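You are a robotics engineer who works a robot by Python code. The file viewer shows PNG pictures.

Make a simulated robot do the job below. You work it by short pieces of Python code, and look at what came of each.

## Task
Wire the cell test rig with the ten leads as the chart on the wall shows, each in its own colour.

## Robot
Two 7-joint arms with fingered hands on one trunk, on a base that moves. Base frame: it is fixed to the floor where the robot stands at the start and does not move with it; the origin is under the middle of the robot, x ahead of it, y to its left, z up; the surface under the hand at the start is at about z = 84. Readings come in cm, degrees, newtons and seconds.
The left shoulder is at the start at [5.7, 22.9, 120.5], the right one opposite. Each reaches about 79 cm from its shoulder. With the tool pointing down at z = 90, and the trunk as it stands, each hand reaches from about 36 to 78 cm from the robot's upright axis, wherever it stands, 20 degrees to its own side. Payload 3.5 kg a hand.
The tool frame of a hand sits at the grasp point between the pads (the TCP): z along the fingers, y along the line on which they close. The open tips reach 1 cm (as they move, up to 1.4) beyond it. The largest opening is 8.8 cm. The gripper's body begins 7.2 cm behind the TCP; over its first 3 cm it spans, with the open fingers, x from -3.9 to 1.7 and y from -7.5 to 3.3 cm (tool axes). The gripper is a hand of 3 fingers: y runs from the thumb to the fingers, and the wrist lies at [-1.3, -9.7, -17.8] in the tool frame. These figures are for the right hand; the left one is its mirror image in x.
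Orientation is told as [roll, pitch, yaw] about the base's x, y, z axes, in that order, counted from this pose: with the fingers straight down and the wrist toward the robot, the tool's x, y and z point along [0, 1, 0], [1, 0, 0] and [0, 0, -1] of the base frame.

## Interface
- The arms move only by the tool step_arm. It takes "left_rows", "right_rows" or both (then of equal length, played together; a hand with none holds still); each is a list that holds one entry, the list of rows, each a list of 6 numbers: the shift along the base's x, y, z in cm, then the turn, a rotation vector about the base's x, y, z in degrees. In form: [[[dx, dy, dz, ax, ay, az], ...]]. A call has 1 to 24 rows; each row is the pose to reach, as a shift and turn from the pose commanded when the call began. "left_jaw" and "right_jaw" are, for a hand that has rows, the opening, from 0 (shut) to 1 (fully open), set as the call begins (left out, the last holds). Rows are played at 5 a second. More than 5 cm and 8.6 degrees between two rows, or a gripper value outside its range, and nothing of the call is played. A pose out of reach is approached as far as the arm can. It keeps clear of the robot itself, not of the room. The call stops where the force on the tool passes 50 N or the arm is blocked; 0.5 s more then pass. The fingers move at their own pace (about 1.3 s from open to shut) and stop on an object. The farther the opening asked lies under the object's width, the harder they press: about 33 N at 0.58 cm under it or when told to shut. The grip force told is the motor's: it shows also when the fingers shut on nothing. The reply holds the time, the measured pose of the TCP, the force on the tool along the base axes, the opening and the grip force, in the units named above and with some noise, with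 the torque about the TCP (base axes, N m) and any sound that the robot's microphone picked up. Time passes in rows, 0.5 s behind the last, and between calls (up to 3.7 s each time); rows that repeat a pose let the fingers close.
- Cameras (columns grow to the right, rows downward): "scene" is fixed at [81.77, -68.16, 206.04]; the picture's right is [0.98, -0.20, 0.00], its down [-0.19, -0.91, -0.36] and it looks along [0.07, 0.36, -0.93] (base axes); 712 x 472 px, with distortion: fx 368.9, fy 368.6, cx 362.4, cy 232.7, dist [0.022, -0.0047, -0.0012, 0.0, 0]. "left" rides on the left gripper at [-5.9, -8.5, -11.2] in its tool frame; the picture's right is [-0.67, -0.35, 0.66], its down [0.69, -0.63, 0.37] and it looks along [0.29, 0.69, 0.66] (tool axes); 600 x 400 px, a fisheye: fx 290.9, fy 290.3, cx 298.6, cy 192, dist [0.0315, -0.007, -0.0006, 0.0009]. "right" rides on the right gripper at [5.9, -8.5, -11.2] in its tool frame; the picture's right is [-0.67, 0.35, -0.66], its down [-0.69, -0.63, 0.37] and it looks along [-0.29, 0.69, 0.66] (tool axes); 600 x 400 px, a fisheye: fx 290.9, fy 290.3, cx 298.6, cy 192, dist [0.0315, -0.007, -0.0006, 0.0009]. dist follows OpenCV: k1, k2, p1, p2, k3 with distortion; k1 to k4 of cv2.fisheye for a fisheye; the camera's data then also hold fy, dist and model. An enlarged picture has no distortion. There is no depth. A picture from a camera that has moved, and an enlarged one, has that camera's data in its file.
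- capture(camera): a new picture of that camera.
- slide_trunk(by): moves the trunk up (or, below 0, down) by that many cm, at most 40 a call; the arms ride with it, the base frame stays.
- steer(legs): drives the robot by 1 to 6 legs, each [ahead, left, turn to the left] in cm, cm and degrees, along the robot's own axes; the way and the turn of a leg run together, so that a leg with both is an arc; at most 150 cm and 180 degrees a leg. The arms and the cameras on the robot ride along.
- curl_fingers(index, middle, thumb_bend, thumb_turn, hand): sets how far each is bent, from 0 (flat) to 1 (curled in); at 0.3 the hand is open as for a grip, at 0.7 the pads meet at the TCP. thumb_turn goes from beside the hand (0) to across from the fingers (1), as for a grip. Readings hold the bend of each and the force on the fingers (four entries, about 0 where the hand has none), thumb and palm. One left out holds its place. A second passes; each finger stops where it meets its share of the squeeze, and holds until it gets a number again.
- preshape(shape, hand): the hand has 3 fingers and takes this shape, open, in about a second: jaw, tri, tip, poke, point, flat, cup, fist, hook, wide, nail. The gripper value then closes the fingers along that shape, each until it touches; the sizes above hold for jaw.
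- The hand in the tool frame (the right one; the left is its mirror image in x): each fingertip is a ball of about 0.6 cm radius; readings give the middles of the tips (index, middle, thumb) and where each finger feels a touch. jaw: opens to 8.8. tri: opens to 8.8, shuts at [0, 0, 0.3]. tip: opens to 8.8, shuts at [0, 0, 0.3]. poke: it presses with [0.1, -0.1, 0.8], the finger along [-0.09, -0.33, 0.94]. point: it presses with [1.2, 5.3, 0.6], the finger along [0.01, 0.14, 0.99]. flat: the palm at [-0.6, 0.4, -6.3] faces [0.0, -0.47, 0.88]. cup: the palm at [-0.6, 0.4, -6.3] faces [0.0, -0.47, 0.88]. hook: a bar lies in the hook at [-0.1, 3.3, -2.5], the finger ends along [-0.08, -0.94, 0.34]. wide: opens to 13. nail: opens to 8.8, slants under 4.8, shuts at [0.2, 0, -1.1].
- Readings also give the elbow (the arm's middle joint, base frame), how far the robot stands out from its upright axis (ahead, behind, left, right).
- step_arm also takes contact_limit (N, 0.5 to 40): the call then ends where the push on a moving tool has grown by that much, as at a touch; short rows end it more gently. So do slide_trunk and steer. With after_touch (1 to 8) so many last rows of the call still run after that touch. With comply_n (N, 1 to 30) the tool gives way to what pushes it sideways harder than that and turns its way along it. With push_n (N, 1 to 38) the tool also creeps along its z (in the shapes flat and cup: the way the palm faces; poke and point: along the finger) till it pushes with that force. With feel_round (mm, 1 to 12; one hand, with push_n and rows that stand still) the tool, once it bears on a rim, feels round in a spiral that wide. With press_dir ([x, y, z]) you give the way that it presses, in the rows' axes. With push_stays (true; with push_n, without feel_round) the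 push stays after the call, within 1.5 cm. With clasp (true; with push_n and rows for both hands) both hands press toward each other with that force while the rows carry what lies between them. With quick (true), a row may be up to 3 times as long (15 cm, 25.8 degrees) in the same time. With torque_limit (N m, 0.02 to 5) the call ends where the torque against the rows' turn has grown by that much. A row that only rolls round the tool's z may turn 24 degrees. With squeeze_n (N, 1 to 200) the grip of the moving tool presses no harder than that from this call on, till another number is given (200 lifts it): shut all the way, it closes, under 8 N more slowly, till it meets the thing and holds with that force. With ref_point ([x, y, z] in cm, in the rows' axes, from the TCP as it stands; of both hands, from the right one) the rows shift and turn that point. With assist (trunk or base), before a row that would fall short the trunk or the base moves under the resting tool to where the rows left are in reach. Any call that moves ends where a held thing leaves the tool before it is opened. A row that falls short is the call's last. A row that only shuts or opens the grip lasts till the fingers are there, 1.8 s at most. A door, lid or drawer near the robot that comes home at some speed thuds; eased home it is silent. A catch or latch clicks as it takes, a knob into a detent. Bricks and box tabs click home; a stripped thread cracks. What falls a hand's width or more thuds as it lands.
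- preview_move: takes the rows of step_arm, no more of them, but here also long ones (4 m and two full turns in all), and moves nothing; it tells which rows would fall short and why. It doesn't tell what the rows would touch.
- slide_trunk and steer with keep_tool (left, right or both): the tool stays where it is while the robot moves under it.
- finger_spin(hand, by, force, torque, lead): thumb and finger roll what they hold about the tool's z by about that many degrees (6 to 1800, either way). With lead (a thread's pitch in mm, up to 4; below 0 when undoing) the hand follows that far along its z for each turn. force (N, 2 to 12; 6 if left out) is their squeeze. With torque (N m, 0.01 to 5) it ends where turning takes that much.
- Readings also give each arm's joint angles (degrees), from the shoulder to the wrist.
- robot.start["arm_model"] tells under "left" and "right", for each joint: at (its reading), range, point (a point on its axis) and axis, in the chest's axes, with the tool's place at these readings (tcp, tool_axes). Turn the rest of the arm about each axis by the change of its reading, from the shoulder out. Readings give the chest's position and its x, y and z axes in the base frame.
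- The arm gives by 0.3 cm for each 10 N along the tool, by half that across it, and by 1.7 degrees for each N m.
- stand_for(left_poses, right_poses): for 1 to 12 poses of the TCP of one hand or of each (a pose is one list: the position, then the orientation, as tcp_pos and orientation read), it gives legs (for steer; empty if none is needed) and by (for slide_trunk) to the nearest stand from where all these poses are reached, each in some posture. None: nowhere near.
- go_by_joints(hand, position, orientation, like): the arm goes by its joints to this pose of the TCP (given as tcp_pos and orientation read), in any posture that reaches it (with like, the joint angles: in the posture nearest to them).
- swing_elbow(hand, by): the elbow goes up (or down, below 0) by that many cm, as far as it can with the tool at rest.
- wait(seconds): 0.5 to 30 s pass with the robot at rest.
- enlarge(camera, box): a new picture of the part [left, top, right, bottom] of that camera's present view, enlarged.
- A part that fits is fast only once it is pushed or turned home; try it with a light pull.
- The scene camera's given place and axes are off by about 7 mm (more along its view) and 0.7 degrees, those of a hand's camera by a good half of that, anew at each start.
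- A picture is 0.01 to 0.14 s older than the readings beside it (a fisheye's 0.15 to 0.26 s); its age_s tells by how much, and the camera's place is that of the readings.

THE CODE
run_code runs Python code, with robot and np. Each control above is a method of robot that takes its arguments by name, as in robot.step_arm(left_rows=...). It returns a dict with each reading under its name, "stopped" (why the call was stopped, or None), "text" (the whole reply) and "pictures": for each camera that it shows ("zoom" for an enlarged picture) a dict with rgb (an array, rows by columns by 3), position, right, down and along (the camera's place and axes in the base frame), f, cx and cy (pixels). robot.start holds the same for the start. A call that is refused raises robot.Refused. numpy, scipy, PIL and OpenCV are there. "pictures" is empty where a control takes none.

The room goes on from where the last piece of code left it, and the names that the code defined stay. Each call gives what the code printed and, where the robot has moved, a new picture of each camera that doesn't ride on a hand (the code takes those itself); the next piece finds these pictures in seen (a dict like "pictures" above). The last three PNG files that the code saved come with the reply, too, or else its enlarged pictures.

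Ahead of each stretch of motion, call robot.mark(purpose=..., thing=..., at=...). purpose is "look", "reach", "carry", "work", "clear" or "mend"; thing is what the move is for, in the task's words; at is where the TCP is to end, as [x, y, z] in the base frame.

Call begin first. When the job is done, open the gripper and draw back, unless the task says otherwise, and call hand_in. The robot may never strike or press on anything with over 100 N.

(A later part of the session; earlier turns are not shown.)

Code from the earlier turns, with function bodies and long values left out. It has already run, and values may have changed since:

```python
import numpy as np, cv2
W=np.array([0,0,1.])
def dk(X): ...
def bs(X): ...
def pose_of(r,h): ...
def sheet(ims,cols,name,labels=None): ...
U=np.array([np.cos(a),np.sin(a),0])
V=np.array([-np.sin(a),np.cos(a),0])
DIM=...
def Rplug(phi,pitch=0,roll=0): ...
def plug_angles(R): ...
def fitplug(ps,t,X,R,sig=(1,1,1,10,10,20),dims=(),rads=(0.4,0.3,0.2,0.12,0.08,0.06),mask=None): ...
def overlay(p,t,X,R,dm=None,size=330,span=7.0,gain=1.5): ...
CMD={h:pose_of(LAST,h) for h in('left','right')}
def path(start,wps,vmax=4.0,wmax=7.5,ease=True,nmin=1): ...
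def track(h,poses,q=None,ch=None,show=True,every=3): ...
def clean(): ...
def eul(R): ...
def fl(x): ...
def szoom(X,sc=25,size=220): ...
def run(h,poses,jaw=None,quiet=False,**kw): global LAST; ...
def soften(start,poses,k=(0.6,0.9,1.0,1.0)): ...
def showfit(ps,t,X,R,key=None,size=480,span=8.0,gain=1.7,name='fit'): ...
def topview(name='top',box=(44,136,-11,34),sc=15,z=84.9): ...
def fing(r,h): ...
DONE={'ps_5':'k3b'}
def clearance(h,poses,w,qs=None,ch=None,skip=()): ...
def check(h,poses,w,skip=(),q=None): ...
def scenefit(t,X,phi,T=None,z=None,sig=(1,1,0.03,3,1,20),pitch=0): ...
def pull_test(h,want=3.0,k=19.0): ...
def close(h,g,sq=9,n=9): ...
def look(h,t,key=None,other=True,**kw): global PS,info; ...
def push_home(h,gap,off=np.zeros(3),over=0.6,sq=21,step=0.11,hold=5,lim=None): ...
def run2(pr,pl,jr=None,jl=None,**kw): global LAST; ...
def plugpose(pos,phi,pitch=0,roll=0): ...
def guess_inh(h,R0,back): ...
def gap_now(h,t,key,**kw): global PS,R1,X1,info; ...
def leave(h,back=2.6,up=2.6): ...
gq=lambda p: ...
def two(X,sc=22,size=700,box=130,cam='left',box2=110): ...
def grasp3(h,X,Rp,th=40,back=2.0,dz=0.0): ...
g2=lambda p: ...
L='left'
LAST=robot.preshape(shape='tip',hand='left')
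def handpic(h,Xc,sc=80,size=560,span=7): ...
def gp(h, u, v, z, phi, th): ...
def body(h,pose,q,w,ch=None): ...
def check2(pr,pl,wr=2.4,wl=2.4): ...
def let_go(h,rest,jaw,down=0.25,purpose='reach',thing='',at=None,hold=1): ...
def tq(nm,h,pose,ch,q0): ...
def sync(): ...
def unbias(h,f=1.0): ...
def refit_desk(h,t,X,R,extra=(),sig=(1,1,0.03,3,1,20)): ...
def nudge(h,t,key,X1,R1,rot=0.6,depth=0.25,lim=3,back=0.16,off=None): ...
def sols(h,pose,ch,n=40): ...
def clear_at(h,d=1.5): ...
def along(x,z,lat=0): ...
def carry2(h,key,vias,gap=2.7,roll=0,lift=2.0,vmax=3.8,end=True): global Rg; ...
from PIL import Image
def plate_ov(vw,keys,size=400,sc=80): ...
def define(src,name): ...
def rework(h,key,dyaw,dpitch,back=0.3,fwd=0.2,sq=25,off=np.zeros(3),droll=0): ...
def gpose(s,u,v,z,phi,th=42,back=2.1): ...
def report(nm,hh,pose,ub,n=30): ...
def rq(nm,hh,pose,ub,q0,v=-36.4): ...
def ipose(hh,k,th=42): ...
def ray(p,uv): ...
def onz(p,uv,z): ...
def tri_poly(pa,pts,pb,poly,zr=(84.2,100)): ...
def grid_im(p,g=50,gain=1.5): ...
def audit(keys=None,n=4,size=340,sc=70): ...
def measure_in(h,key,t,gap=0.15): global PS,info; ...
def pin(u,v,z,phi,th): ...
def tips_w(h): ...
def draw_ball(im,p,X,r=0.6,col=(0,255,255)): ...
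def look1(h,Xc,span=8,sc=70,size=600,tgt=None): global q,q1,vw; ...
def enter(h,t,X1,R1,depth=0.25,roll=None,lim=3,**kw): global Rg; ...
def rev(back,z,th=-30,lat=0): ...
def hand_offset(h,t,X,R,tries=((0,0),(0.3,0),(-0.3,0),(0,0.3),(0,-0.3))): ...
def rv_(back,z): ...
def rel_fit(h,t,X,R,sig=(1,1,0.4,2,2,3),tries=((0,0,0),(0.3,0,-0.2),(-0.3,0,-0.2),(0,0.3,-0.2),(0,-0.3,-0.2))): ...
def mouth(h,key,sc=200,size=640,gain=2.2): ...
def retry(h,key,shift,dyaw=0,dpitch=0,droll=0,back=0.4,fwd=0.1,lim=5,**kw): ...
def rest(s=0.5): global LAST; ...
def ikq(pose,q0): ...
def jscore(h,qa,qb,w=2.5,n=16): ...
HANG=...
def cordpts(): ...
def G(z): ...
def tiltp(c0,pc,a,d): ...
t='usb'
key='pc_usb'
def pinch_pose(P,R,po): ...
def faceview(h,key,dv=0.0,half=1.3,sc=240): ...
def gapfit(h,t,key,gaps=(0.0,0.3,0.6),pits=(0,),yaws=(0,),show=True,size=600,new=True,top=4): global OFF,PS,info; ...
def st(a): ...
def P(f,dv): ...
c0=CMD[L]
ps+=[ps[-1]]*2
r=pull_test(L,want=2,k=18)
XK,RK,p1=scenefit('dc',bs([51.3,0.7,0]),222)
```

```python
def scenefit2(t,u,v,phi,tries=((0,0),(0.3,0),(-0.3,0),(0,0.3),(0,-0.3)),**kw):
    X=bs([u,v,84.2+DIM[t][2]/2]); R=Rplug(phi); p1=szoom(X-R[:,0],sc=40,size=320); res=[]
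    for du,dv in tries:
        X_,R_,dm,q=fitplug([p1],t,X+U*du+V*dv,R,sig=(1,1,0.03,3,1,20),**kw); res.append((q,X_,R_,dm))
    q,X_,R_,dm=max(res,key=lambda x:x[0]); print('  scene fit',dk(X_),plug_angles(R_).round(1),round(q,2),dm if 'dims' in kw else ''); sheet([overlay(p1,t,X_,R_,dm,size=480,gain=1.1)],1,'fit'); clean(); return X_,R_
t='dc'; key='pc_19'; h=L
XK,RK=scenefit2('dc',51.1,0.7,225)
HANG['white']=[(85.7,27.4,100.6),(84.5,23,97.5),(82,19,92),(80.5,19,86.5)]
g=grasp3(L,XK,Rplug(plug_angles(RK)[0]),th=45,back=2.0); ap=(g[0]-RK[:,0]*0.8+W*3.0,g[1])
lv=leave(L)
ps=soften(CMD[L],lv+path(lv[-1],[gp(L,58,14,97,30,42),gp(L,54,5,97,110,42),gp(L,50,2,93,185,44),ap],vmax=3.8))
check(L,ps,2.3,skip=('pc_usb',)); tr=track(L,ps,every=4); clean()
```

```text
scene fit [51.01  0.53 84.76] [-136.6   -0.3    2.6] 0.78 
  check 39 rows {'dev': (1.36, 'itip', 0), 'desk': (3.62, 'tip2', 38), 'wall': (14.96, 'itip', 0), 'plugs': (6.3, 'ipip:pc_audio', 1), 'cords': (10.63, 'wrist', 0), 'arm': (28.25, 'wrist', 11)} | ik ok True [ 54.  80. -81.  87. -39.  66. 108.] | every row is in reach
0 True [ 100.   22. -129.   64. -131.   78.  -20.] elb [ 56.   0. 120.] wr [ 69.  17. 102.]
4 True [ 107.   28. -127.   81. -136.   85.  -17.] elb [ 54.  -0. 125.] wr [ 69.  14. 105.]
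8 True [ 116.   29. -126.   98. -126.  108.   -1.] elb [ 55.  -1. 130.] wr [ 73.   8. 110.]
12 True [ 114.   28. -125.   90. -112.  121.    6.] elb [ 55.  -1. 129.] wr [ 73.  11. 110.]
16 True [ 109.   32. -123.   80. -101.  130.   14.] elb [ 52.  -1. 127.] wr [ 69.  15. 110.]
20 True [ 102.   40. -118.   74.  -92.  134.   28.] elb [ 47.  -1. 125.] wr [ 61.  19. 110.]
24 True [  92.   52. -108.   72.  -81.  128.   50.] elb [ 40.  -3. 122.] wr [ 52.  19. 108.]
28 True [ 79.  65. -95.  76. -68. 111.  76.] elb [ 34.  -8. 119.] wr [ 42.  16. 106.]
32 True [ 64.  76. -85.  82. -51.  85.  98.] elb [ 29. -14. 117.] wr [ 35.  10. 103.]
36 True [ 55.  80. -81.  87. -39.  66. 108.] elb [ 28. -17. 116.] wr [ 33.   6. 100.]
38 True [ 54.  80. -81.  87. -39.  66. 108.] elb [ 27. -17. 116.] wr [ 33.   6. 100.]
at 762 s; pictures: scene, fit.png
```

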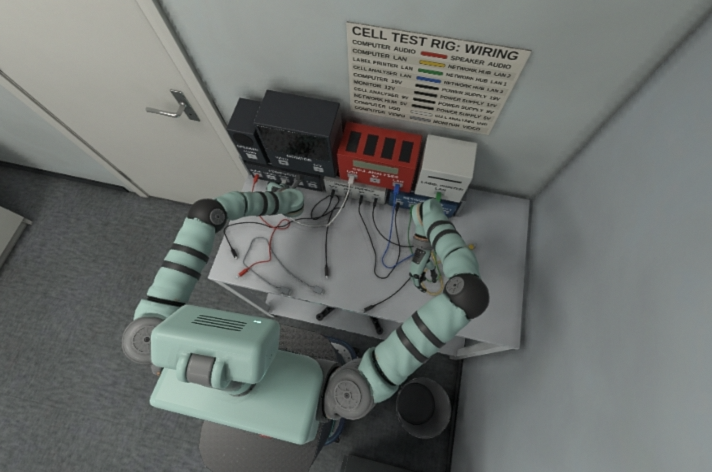

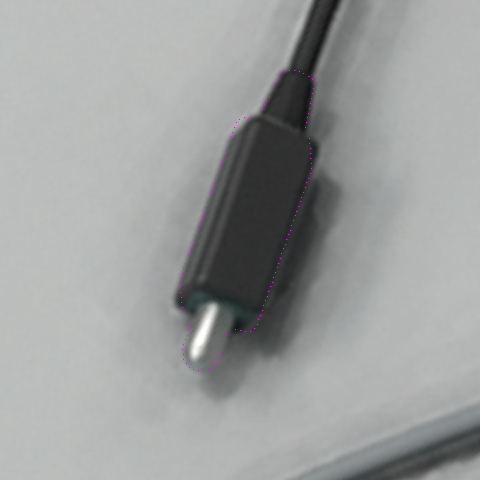

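```python
robot.mark(purpose='clear',thing='white plug in COMPUTER USB',at=fl(ps[15][0]))
r=run(L,ps[:16],jaw=2.6,squeeze_n=9)
if not r['stopped']:
    robot.mark(purpose='reach',thing='black 19V lead, free plug',at=fl(g[0]))
    r=run(L,ps[16:],jaw=2.15); rest()
    X0,R0,p1=refit_desk(L,t,XK,RK); Xh,Rh=rel_fit(L,t,X0,R0); look1(L,X0-R0[:,0]*1.5,span=8,sc=70)
```

```text
t 766.5 left tcp [55.76  7.42 97.45] ang [77.4  2.1  0.2] F [-0.5  0.3 -0.1] w 2.89 gf 0.1 q [113, 30, -127, 84, -98, 124, 13] {}
t 772.0 left tcp [48.97  2.64 87.94] ang [-136.9    5.1   -0.1] F [ 0.2 -0.2  0.9] w 2.12 gf 0.0 q [72, 80, -106, 88, -24, 63, 98] {}
  scene fit [51.02  0.52 84.76] [-136.5   -0.5    3.5] 0.76
  plug [50.71  0.63 85.28] [-136.2   -0.7    1.7] q 0.68 tips in plug frame [[-2.43, 1.88, 2.3], [-2.59, -1.54, 2.57]]
at 772 s; pictures: scene, off.png, fit.png
```

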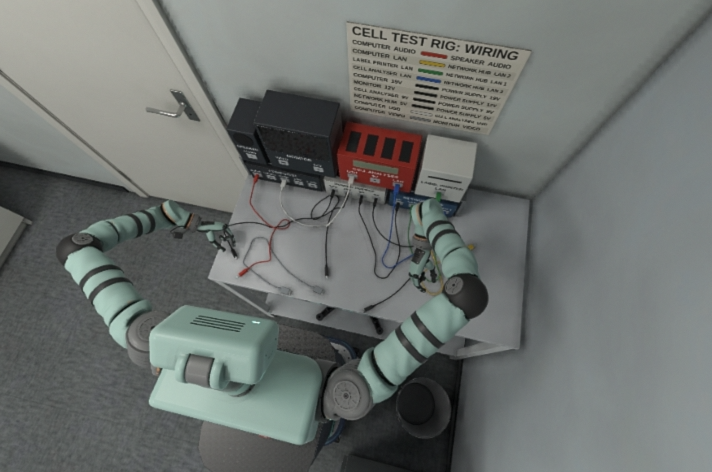

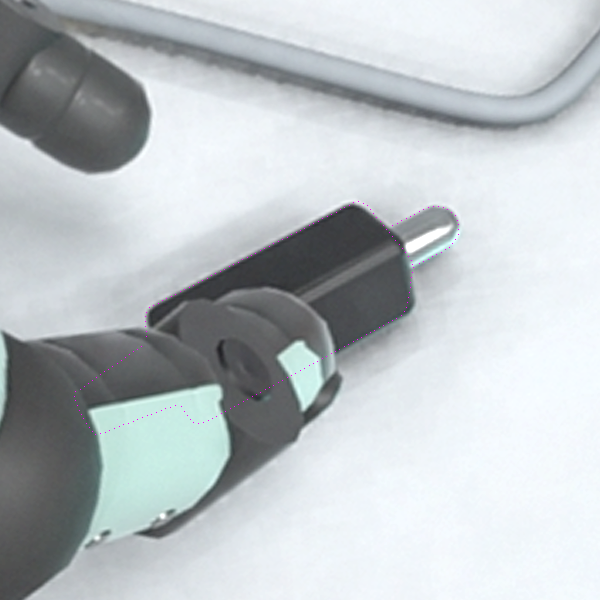

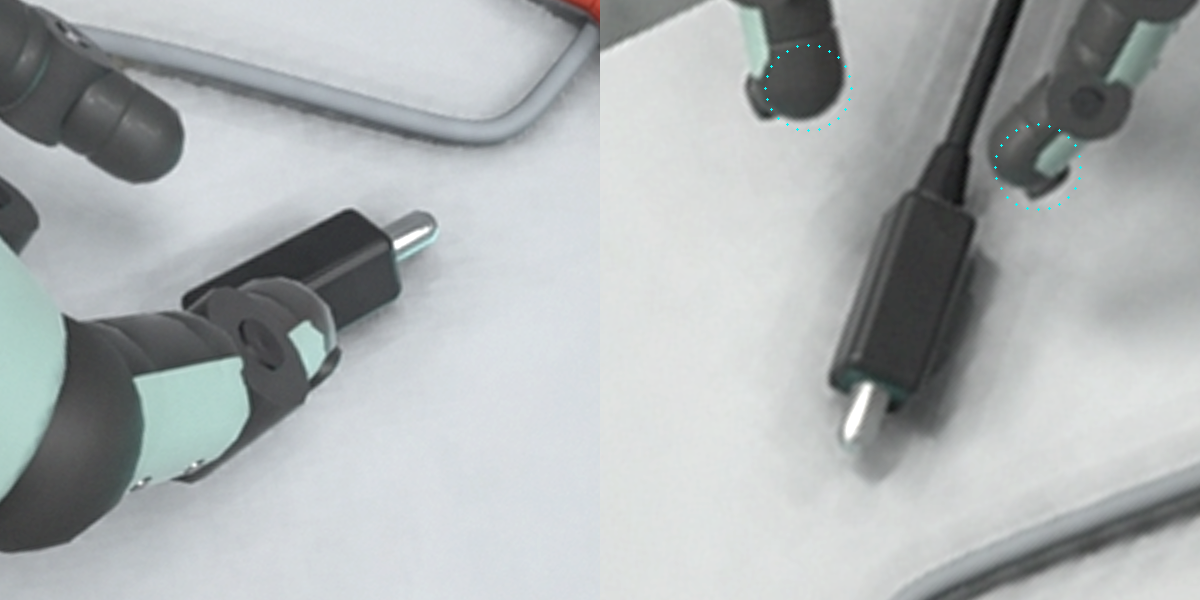

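```python
def pick(h,t,X,R,back=2.0,zc=84.82,th=45,lat=0.0,sq=9,shift=np.zeros(3),feel=True):
    Rf=Rplug(plug_angles(R)[0],0,0); c=pose_of(LAST,h); po=c[1].T@(tips_w(h).mean(0)-c[0]); bias=c[0]-CMD[h][0]; po[1]=0
    Rg_=grasp3(h,X,Rf,th=th)[1]; P=X-Rf[:,0]*back+Rf[:,1]*lat+shift; P[2]=zc; g=(P-Rg_@po-bias*np.array([0.7,0.7,0.7]),Rg_)
    ps=path(CMD[h],[(g[0]+W*0.9-Rf[:,0]*0.1,Rg_)],vmax=1.2,ease=False)+[(g[0]+W*x,Rg_) for x in(0.55,0.3,0.15,0.05,0,0)]
    r=run(h,ps,**({'contact_limit':2.0} if feel else {})); print('   tips in plug frame',((tips_w(h)-X)@Rf).round(2).tolist(),'z',tips_w(h)[:,2].round(2)); return Rf
Rf=pick(L,t,X0,R0,back=1.95,zc=84.8); rest()
Xh,Rh=rel_fit(L,t,X0,R0,sig=(1,1,0.15,2,2,3)); look1(L,X0-R0[:,0]*1.5,span=8,sc=90)
```

```text
t 774.8 left tcp [49.48  2.18 85.15] ang [-136.9    5.1   -0.1] F [ 0.2 -0.5  0.1] w 2.12 gf 0.1 q [68, 77, -105, 86, -22, 61, 96] {}
   tips in plug frame [[-2.01, 1.72, 0.12], [-2.15, -1.71, 0.29]] z [84.88 85.05]
  plug [50.91  0.72 85.02] [-136.1   -0.1    1.8] q 0.77 tips in plug frame [[-1.79, 1.68, -0.18], [-1.95, -1.74, 0.1]]
at 775 s; pictures: scene, off.png, fit.png
```

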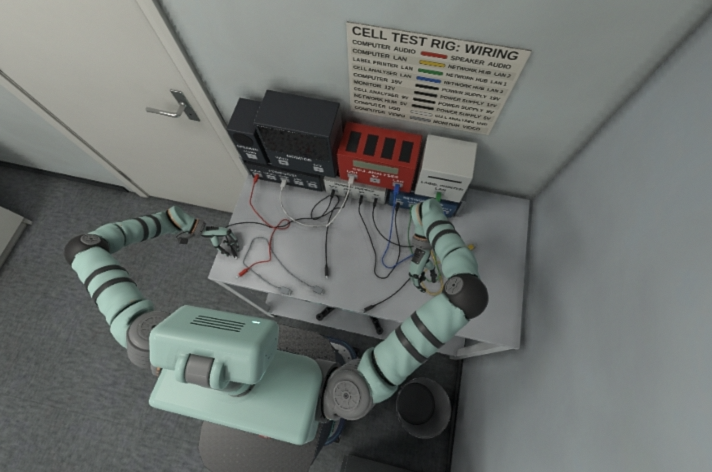

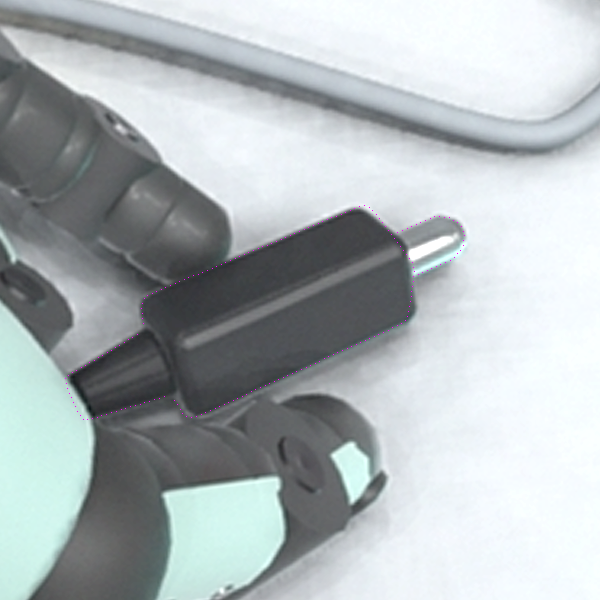

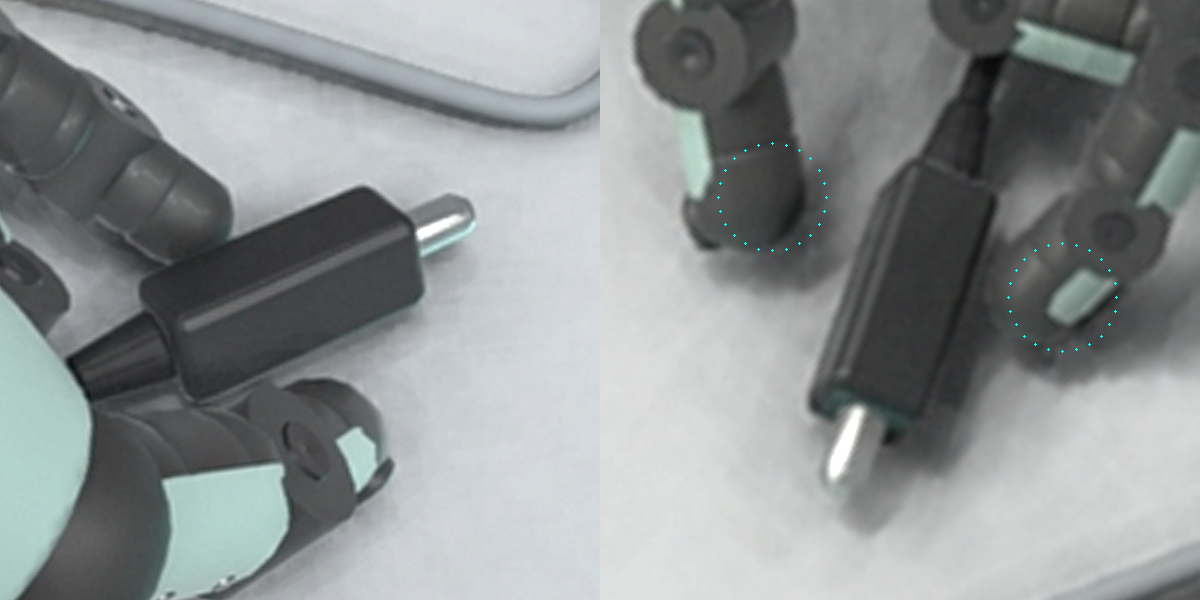

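```python
g=(CMD[L][0]-W*0.06,CMD[L][1]); r=close(L,g,sq=9,n=7); print(((tips_w(L)-X0)@Rf).round(2),dk(r.get(L+'_mean force',[0,0,0])))
ft=np.array(r[L+'_fingertips'])
if 1.7<ft[0][1]-ft[2][1]<2.3 and abs(ft[0][0]-ft[2][0])<0.4:
    INH=guess_inh(L,Rf,1.9)
    ps=carry2(L,key,[((52,1,89),205),((53.5,3,91.5),150),((58,8,92.5),80),((64.5,18,90.8),14)],gap=2.7)
    if check(L,ps,0.9):
        robot.mark(purpose='carry',thing='black plug to COMPUTER 19V',at=fl(ps[-1][0]))
        r=run(L,ps); fing(r,L); rest()
        X1,R1=look(L,t,key,other=False); clean()
```

```text
t 777.6 left tcp [49.56  2.11 85.06] ang [-136.9    5.1   -0.1] F [-0.1  0.6 -0.2] w 0.69 gf 8.8 q [68, 77, -105, 86, -22, 61, 96] {}
   tips [[-0.13, 0.97, 0.35], [0.73, -0.26, -4.88], [-0.08, -1.12, 0.21]] ff [8.4, 0.0, 0.0, 0.1, 8.3, 0.0] touch [[-0.14, 0.46, 0.3], None, [-0.01, -0.72, 0.34]] bend [0.66, 1.0, 0.66, 1.0]
[[-1.81  1.    0.14]
 [-1.96 -1.09  0.21]] [-0.13 -0.05  0.08]
  check 38 rows {'dev': (3.98, 'itip', 36), 'desk': (0.6, 'tip2', 0), 'wall': (17.58, 'itip', 36), 'plugs': (1.7, 'idip:pc_usb', 36), 'cords': (7.26, 'wrist', 36), 'arm': (23.97, 'wrist', 27)} | ik ok True [ 102.   15. -130.   70. -138.   86.   -9.] | every row is in reach
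t 781.9 left tcp [57.77  6.22 92.49] ang [111.2   4.9   0.5] F [ 0.1 -0.4  0. ] w 0.69 gf 8.6 q [100, 26, -125, 61, -88, 133, 24] {}
t 786.8 left tcp [65.23 26.44 88.6 ] ang [-0.3  4.9  0.4] F [ 0.1  0.  -0.5] w 0.73 gf 9.1 q [105, 14, -134, 72, -134, 83, -6] {}
   tips [[-0.13, 0.97, 0.35], [0.73, -0.26, -4.88], [0.03, -1.1, 0.12]] ff [8.1, 0.0, 0.0, 0.1, 8.1, 0.0] touch [[0.0, 0.55, 0.31], None, [0.0, -0.73, 0.15]] bend [0.66, 1.0, 0.65, 1.0]
  cams {'left': (168, 1.0, np.float64(0.24))}
  cand 0.85 [ 0.16 -2.66  0.12] [-4.1 -2.7 -3.2] q 0.73 pinch [-1.96 -0.04 -0.23] 
  cand 0.8 [ 0.18 -2.67  0.15] [-4.4 -2.2 -2.9] q 0.74 pinch [-1.95 -0.04 -0.24] 
  cand 0.8 [ 0.17 -2.66  0.13] [-4.3 -2.4 -2.9] q 0.74 pinch [-1.95 -0.05 -0.23]
at 787 s; pictures: scene, fit.png
```

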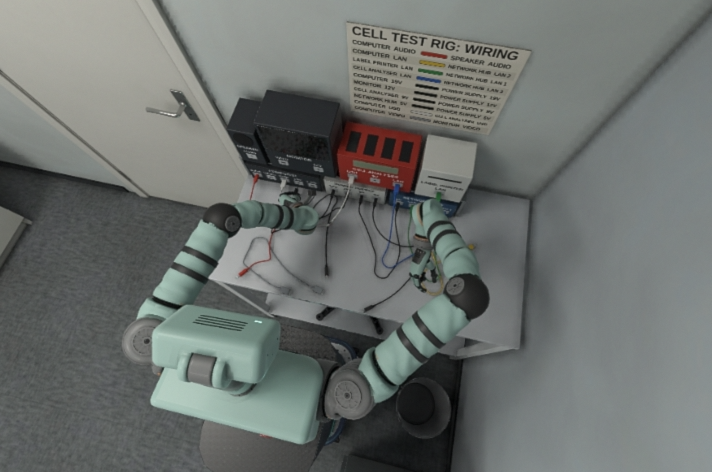

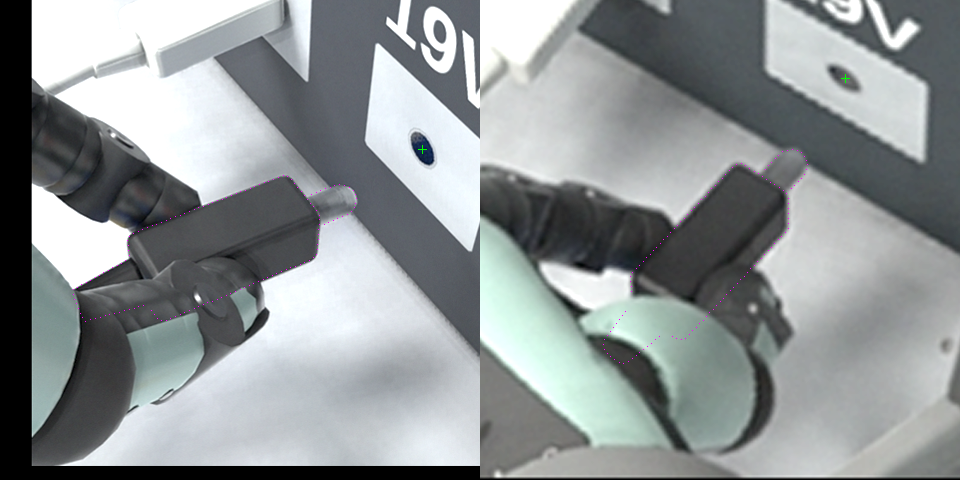

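```python
r=enter(L,t,X1,R1,depth=0.35); rest(); print(dk(LAST.get(L+'_mean force',[0,0,0])))
g_=gap_now(L,t,key); print(g_); a=Image.open('fit.png').copy(); clear_at(L,0.9); faceview(L,key); a.save('a.png'); clean()
```

```text
t 790.3 left tcp [65.21 28.44 88.34] ang [4.  7.1 0.2] F [ 0.1 -1.2 -0.1] w 0.6 gf 8.4 q [99, 13, -128, 61, -139, 89, -12] {}
  !! stopped/off stopped in row 12 (left hand): the force on the tool changed by as much as was asked; the commanded pose now lies on the row's line, as far along as the tool got 0.29 0.5
   tips [[-0.12, 0.79, 0.5], [0.73, -0.26, -4.88], [0.19, -0.97, 0.16]] ff [8.0, 0.0, 0.0, 0.0, 8.2, 0.1] touch [[0.03, 0.55, 0.26], None, [-0.05, -0.75, 0.32]] bend [0.67, 1.0, 0.66, 1.0]
[ 0.04 -1.66 -0.2 ]
  cams {'left': (166, 1.0, np.float64(0.31))}
  cand 0.64 [-0.01 -0.77  0.01] [ 1.1 -1.6 -3.9] q 0.68 pinch [-1.95 -0.11 -0.13] 
  cand 0.59 [ 0.01 -0.77  0.04] [ 0.4 -0.5 -3.4] q 0.68 pinch [-1.95 -0.12 -0.12] 
  tip offset [-0.03  0.18 -0.01]
0.7693751062795707
  clear [('ttip', np.float64(1.18)), ('itip', np.float64(1.3)), ('tip2', np.float64(1.8)), ('idip', np.float64(1.97))] (1.43, 'mpip:pc_usb', 0)
  view dir [-0.52  0.4  -0.76] mouth [0.68 0.67]
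at 791 s; pictures: scene, fit.png, a.png
```

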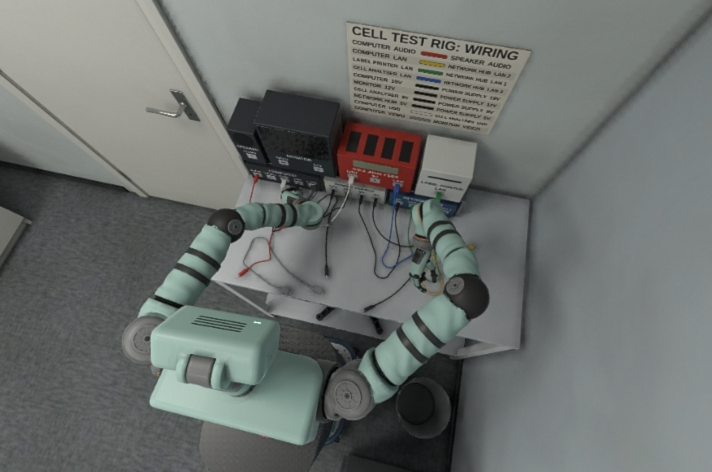

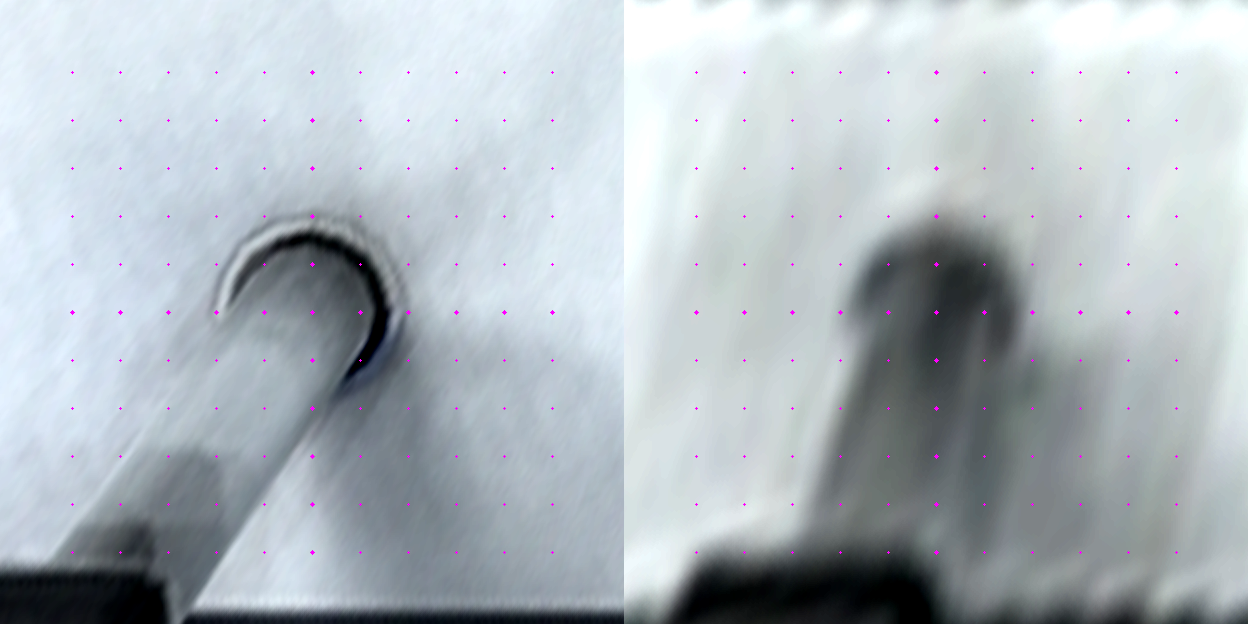

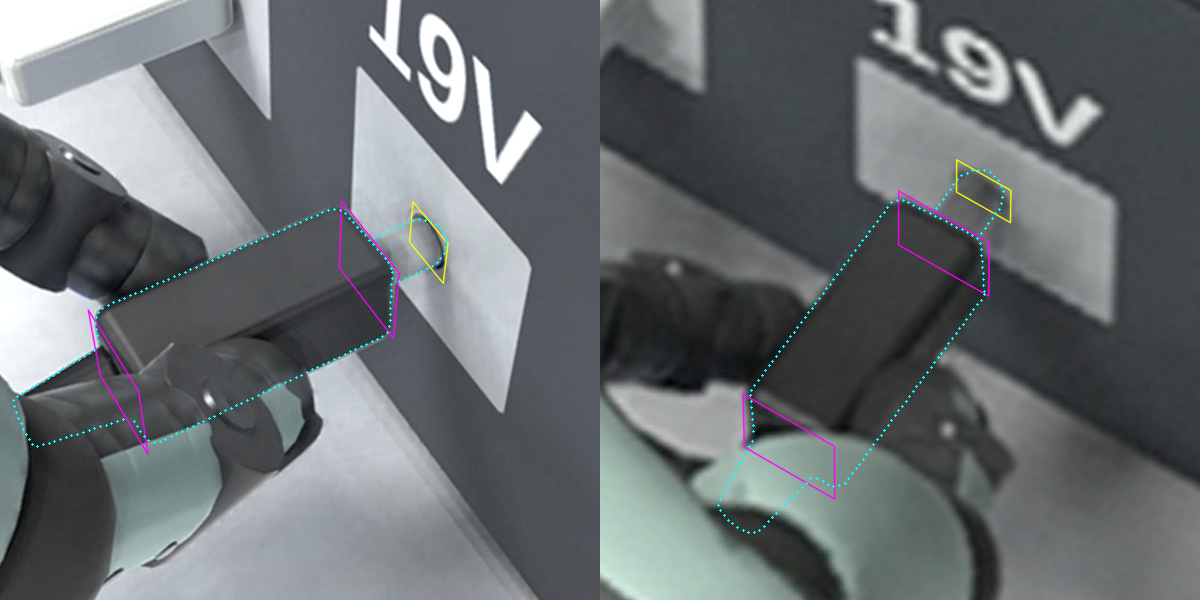

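```python
r=push_home(L,0.77,over=0.55,sq=21); print(r.get('heard'))
X_,R_=gapfit(L,t,key,gaps=(0.0,0.25,0.5),pits=(0,),yaws=(0,))
```

```text
t 794.6 left tcp [65.25 29.37 88.41] ang [4.1 7.  0.2] F [ -0.3 -11.2   1.6] w 0.49 gf 20.8 q [98, 11, -127, 56, -138, 88, -14] {'heard': 'snap'}
   tips [[-0.12, 0.79, 0.5], [0.73, -0.26, -4.88], [-0.01, -1.0, 0.15]] ff [22.2, 0.0, 0.1, 0.0, 21.3, 0.0] touch [[-0.12, 0.59, 0.24], None, [-0.06, -0.59, 0.18]] bend [0.67, 1.0, 0.66, 1.0]
   mean [ -1.21 -11.2    1.77]
snap
   [-0.   -0.01  0.04] [-0.5  0.  -2. ] 0.81 at mouth [-0.   -0.    0.04]
   [-0.   -0.01  0.04] [-0.5  0.  -2. ] 0.8 at mouth [-0.   -0.    0.04]
   [-0.   -0.05  0.04] [ 0.2 -0.7 -1.8] 0.7 at mouth [-0.   -0.    0.04]
   off [-0.13  0.22 -0.08] pinch in plug frame [[-1.48, 0.88, -0.15], [-1.67, -0.93, -0.06]]
at 795 s; pictures: scene, fit.png
```

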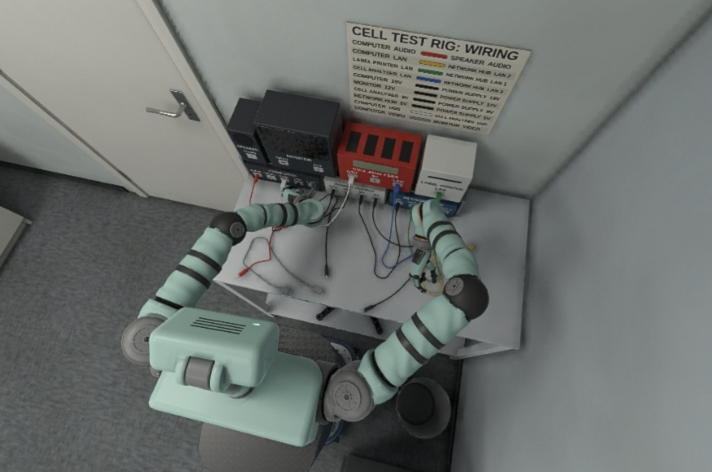

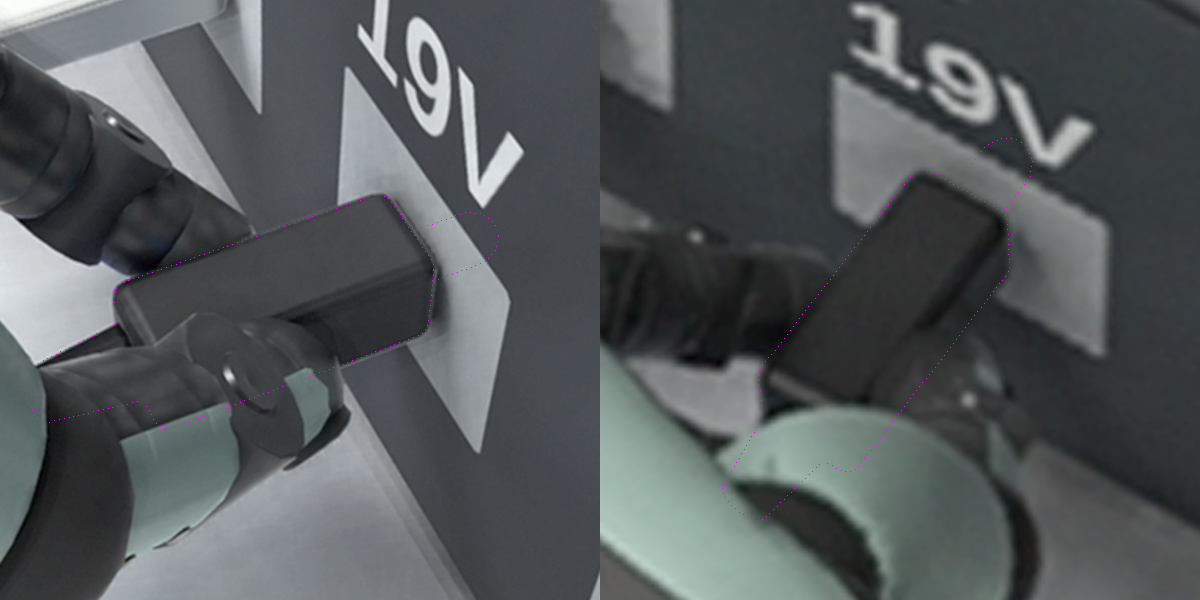

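```python
r=pull_test(L,want=2.5,k=18); X_,R_=gapfit(L,t,key,gaps=(0.0,0.2),pits=(0,),yaws=(0,),show=False)
DONE['pc_19']='K1a'
h='right'; key='ca_9'; t='dc'
XK,RK=scenefit2('dc',98.8,-7.5,131)
g=grasp3(h,XK,Rplug(plug_angles(RK)[0]),th=45,back=2.0); ap=(g[0]-RK[:,0]*0.8+W*3.0,g[1])
pr=soften(CMD[h],path(CMD[h],[gp(h,108,-3,97,185,43),ap],vmax=3.0))
check(h,pr,2.2); tr=track(h,pr,every=4)
lv=leave(L); pl=lv+path(lv[-1],[gp(L,62,13,99,25,42),gp(L,59,3,103,100,40)],vmax=3.8); check(L,pl,2.2,skip=('pc_19',))
INH_s=INH; INH=(g[1].T@(XK-g[0]),g[1].T@Rplug(plug_angles(RK)[0]))
wp=[plugpose((99,-6.5,89),140),plugpose((99,-4,95),205),plugpose((96.5,2,100.5),280),plugpose((93.6,14,102),345),plugpose((93.2,28.7,100.77),0),plugpose((93.2,31.4,100.77),0)]
pc_=path(g,wp,vmax=3.8); tr3=track(h,pc_,q=tr[-1][0],every=4); print(clearance(h,pc_,1.0,[x[0] for x in tr3]))
INH=INH_s; clean()
```

```text
t 795.9 left tcp [65.13 29.09 88.45] ang [3.9 7.  0.2] F [-0.1  2.2 -1. ] w 0.49 gf 20.6 q [98, 12, -128, 58, -138, 88, -13] {}
   pull 0.76 [ 0.86  1.18 -0.21]
   [-0.01  0.    0.02] [-0.3  0.1 -2.5] 0.75 at mouth [-0.01 -0.    0.02]
   [-0.01  0.    0.02] [-0.3  0.1 -2.5] 0.75 at mouth [-0.01 -0.    0.02]
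   off [-0.17  0.16 -0.03] pinch in plug frame [[-1.95, 0.99, 0.1], [-1.91, -0.75, 0.2]]
  scene fit [98.55 -7.71 84.76] [128.7  -0.    1. ] 0.75 
  check 19 rows {'dev': (11.55, 'wrist', 1), 'desk': (3.62, 'tip2', 18), 'wall': (12.94, 'elbow', 17), 'plugs': (11.82, 'wrist:lp_lan', 4), 'cords': (9.97, 'mmcp', 16), 'arm': (25.46, 'imcp', 12)} | ik ok True [ 51.  90. -87. 118. -26.  32. 117.] | every row is in reach
0 True [ 111.   66. -126.   87.  -92.  135.   25.] elb [120.  -8. 131.] wr [111.  15. 116.]
4 True [  92.   73. -106.   88.  -76.  122.   60.] elb [124. -10. 125.] wr [115.  14. 112.]
8 True [ 76.  81. -93.  96. -58.  93.  92.] elb [128. -14. 122.] wr [117.   9. 108.]
12 True [ 60.  88. -88. 109. -41.  57. 112.] elb [130. -19. 120.] wr [118.   1. 103.]
16 True [ 51.  90. -87. 118. -27.  33. 117.] elb [131. -21. 119.] wr [118.  -5. 100.]
18 True [ 51.  90. -87. 118. -26.  32. 117.] elb [131. -21. 119.] wr [117.  -5. 100.]
  check 20 rows {'dev': (1.47, 'ttip', 1), 'desk': (3.99, 'mpip', 0), 'wall': (15.07, 'ttip', 1), 'plugs': (1.13, 'idip:pc_usb', 1), 'cords': (4.99, 'wrist', 0), 'arm': (24.79, 'wrist', 11)} | ik ok True [ 114.   37. -118.   85.  -89.  134.   26.] | every row is in reach
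0 True [ 52.  86. -88. 114. -29.  35. 116.] elb [131. -20. 118.] wr [117.  -4.  98.]
4 True [ 68.  77. -89. 103. -50.  71. 110.] elb [128. -14. 119.] wr [113.   6. 104.]
8 True [ 78.  63. -91.  92. -66.  99.  93.] elb [122.  -7. 118.] wr [106.  13. 106.]
12 True [ 89.  49. -98.  86. -80. 121.  69.] elb [115.  -3. 120.] wr [ 96.  15. 108.]
16 True [ 103.   36. -110.   85.  -89.  132.   44.] elb [107.  -0. 125.] wr [ 86.  14. 111.]
20 True [ 115.   26. -118.   90.  -95.  131.   25.] elb [100.  -1. 130.] wr [ 79.   9. 112.]
24 True [ 124.   21. -122.   99. -104.  122.   14.] elb [ 97.  -3. 133.] wr [ 77.   4. 113.]
28 True [ 128.   23. -125.  108. -119.  109.    6.] elb [ 97.  -4. 136.] wr [ 79.   1. 114.]
32 True [ 121.   26. -129.   91. -131.   93.  -10.] elb [100.  -2. 132.] wr [ 83.  10. 113.]
34 True [ 115.   25. -127.   76. -132.   88.  -20.] elb [100.  -1. 129.] wr [ 84.  16. 113.]
{'dev': (1.36, 'itip', 34), 'desk': (2.23, 'tip2', 0), 'wall': (13.44, 'elbow', 0), 'plugs': (2.81, 'tmcp:ca_usb', 34), 'cords': (3.74, 'tmcp', 34), 'arm': (-0.08, 'wrist', 22)}
at 796 s; pictures: scene, fit.png
```

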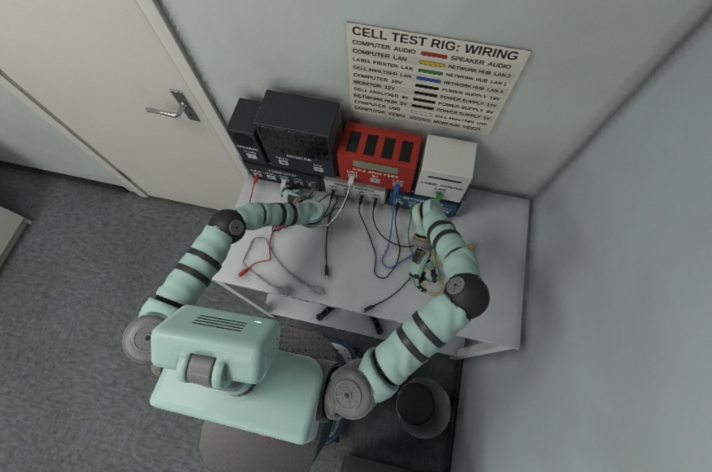

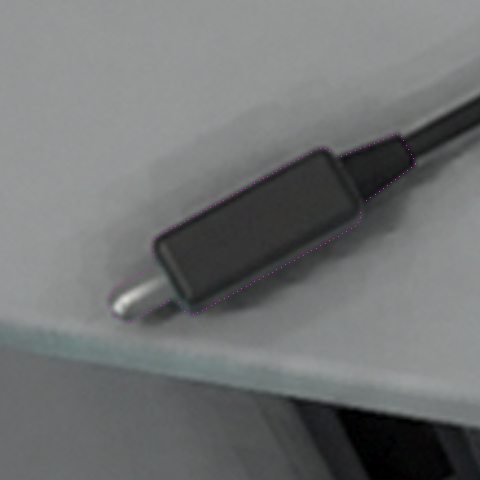

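```python
pl=lv+path(lv[-1],[gp(L,61.5,13,99,25,42),gp(L,55,1,103,128,40)],vmax=3.8,wmax=8.0); print(len(pl)); 
if check(L,pl,2.2,skip=('pc_19',)) and len(pl)<=24:
    pr_=[CMD[h]]*(len(pl)-len(pr))+pr if len(pl)>len(pr) else pr
    robot.mark(purpose='reach',thing='black 9V lead, free plug',at=fl(g[0]))
    r=run2(pr_,pl,jr=2.05,jl=2.3,squeeze_n=9); rest()
    X0,R0,p1=refit_desk(h,t,XK,RK); Xh,Rh=rel_fit(h,t,X0,R0,sig=(1,1,0.15,2,2,3)); look1(h,X0-R0[:,0]*1.5,span=8,sc=70)
```

```text
23
  check 23 rows {'dev': (1.47, 'ttip', 1), 'desk': (3.99, 'mpip', 0), 'wall': (15.07, 'ttip', 1), 'plugs': (1.13, 'idip:pc_usb', 1), 'cords': (4.99, 'wrist', 0), 'arm': (25.72, 'wrist', 11)} | ik ok True [ 106.   53. -111.   87.  -82.  130.   46.] | every row is in reach
t 801.9 right tcp [100.68  -5.82  87.92] ang [128.9   5.2   0.4] F [ 0.1 -0.  -0.2] w 1.76 gf 0.1 q [68, 89, -107, 118, -12, 31, 105] {}
t 801.9 left tcp [ 55.11   1.2  103.14] ang [127.8  -0.2   0.3] F [1.  0.2 0.1] w 2.47 gf 0.2 q [104, 54, -108, 87, -84, 132, 46] {}
  scene fit [98.52 -7.63 84.76] [127.6   0.   -3.9] 0.63
  plug [98.73 -7.42 84.82] [129.4  -0.3  -2.8] q 0.76 tips in plug frame [[-2.21, -1.76, 2.74], [-2.33, 1.59, 2.93]]
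at 802 s; pictures: scene, off.png, fit.png
```

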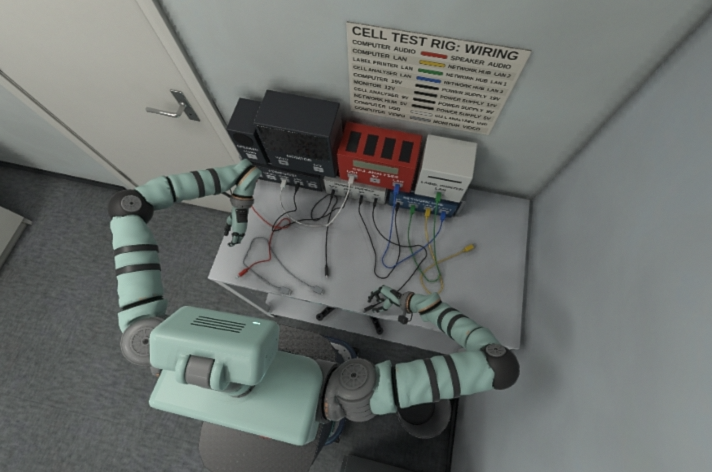

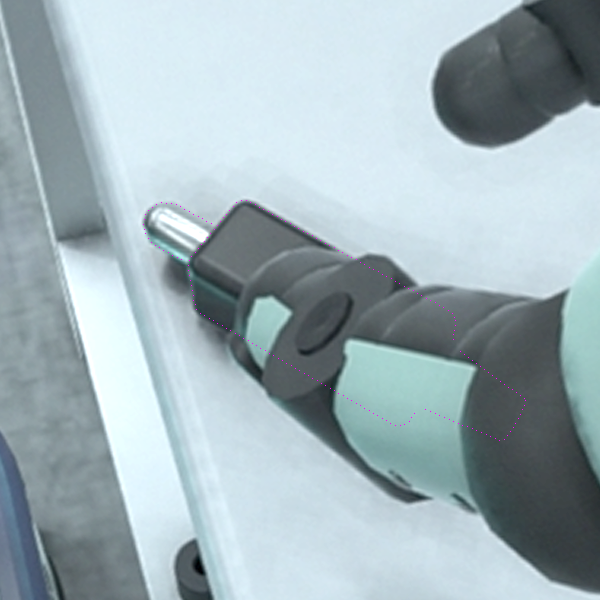

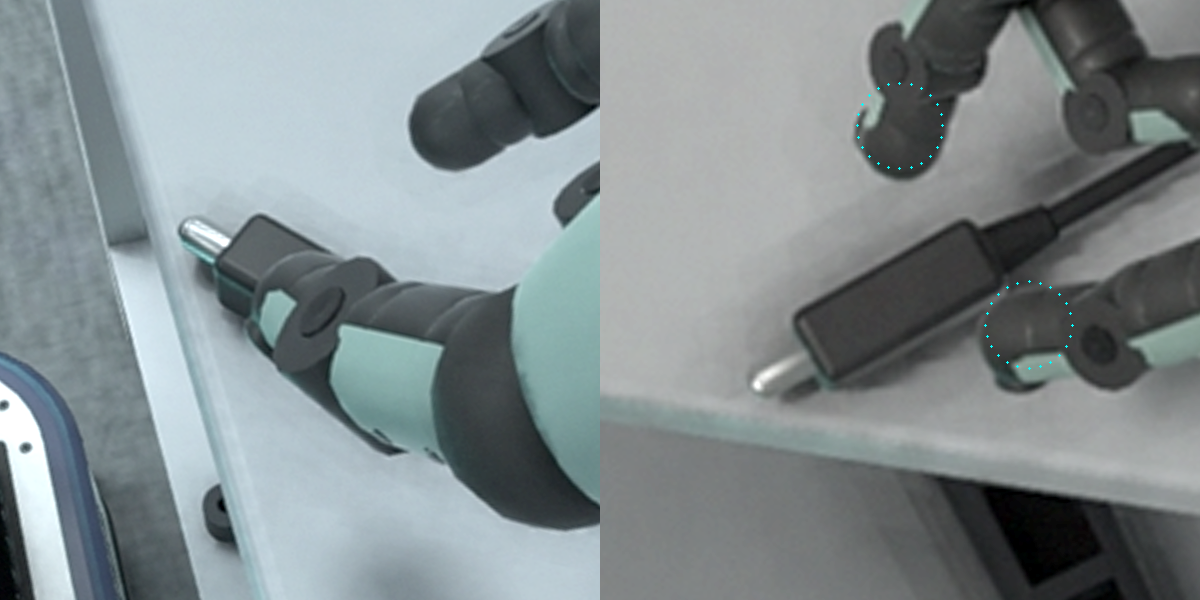

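```python
Xg=(XK+Xh)/2; Xg[2]=84.76
Rf=pick(h,t,Xg,RK,back=2.0,zc=84.85); rest()
Xh,Rh=rel_fit(h,t,Xg,RK,sig=(1,1,0.15,2,2,3)); look1(h,X0-R0[:,0]*1.5,span=8,sc=90)
```

```text
t 804.5 right tcp [100.38  -6.14  85.17] ang [128.9   5.2   0.4] F [-0.1  0.  -0.4] w 1.76 gf 0.1 q [62, 85, -105, 115, -9, 29, 101] {}
   tips in plug frame [[-1.88, -1.66, 0.15], [-2.05, 1.69, 0.18]] z [84.91 84.94]
  plug [98.65 -7.44 84.84] [128.8   0.1   1.3] q 0.78 tips in plug frame [[-1.8, -1.55, 0.11], [-1.96, 1.8, 0.06]]
at 805 s; pictures: scene, off.png, fit.png
```

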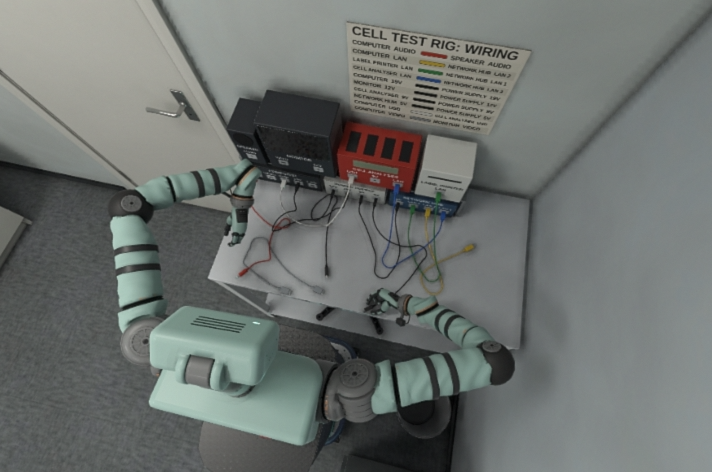

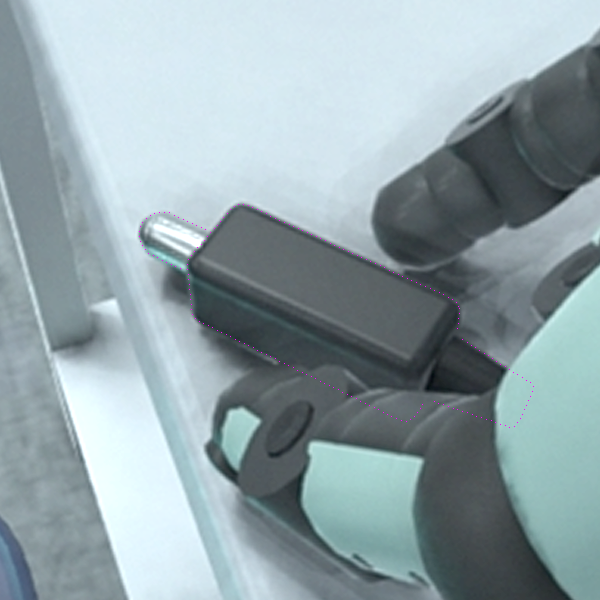

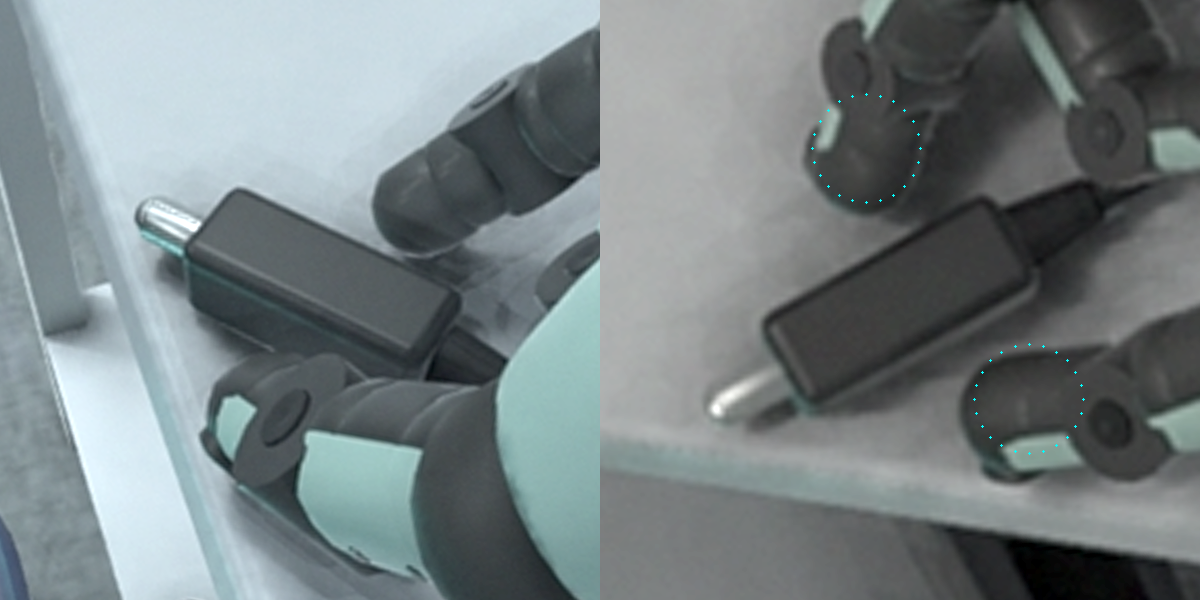

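```python
g=(CMD[h][0]-W*0.06-Rf[:,1]*0.1-Rf[:,0]*0.1,CMD[h][1]); r=close(h,g,sq=9,n=7); print(((tips_w(h)-Xh)@Rf).round(2),dk(r.get(h+'_mean force',[0,0,0])))
ft=np.array(r[h+'_fingertips'])
if 1.7<ft[0][1]-ft[2][1]<2.3 and abs(ft[0][0]-ft[2][0])<0.4:
    INH=guess_inh(h,Rf,1.9)
    ps=carry2(h,key,[((99,-6.5,89.5),143),((99,-4,95),205),((96.5,2,100.5),280),((93.6,14,102),345)],gap=2.7)
    if check(h,ps,0.9):
        robot.mark(purpose='carry',thing='black plug to CELL ANALYSER 9V',at=fl(ps[-1][0]))
        r=run(h,ps); fing(r,h); rest()
        X1,R1=look(h,t,key,other=False); clean()
```

```text
t 806.8 right tcp [100.27  -5.96  85.08] ang [128.9   5.2   0.4] F [ 0.2 -0.1 -0.2] w 0.7 gf 9.4 q [62, 85, -105, 115, -9, 29, 101] {}
   tips [[0.28, 0.76, 0.38], [-0.77, -0.36, -4.71], [0.04, -0.99, 0.19]] ff [9.2, 0.1, 0.0, 0.0, 9.2, 0.0] touch [[0.12, 0.46, 0.41], None, [0.05, -0.71, 0.17]] bend [0.67, 0.99, 0.65, 1.0]
[[-1.72 -0.9   0.17]
 [-2.04  0.85  0.14]] [-0.01  0.15  0.02]
  check 40 rows {'dev': (4.05, 'itip', 38), 'desk': (0.72, 'tip2', 0), 'wall': (13.66, 'elbow', 3), 'plugs': (3.52, 'tmcp:ca_usb', 38), 'cords': (4.72, 'tmcp', 39), 'arm': (10.67, 'wrist', 26)} | ik ok True [ 117.   27. -127.   84. -134.   90.  -16.] | every row is in reach
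t 811.4 right tcp [95.44 -0.26 98.7 ] ang [-112.2    5.4    0.1] F [-0.1 -1.  -0.3] w 0.65 gf 8.9 q [109, 34, -119, 85, -76, 123, 46] {}
t 816.2 right tcp [ 92.95  26.6  100.93] ang [-0.1  5.3  0.1] F [ 0.1  0.2 -0.3] w 0.57 gf 9.4 q [122, 24, -134, 85, -126, 83, -11] {}
   tips [[0.08, 0.84, 0.34], [-0.7, -0.13, -4.94], [0.0, -1.12, 0.16]] ff [8.9, 0.0, 0.0, 0.1, 8.9, 0.1] touch [[0.13, 0.51, 0.29], None, [0.08, -0.72, 0.34]] bend [0.67, 1.0, 0.66, 1.0]
  cams {'right': (146, 0.9, np.float64(0.3))}
  cand 0.32 [-0.47 -2.65  0.41] [3.9 8.7 0. ] q 0.79 pinch [-2.08 -0.31 -0.1 ] 
  cand 0.27 [-0.51 -2.65  0.22] [ 7.6 -2.3  3.6] q 0.49 pinch [-2.05 -0.24 -0.29] 
  cand 0.27 [-0.46 -2.64  0.4 ] [3.8 8.4 0.1] q 0.77 pinch [-2.08 -0.31 -0.09]
at 817 s; pictures: scene, fit.png
```

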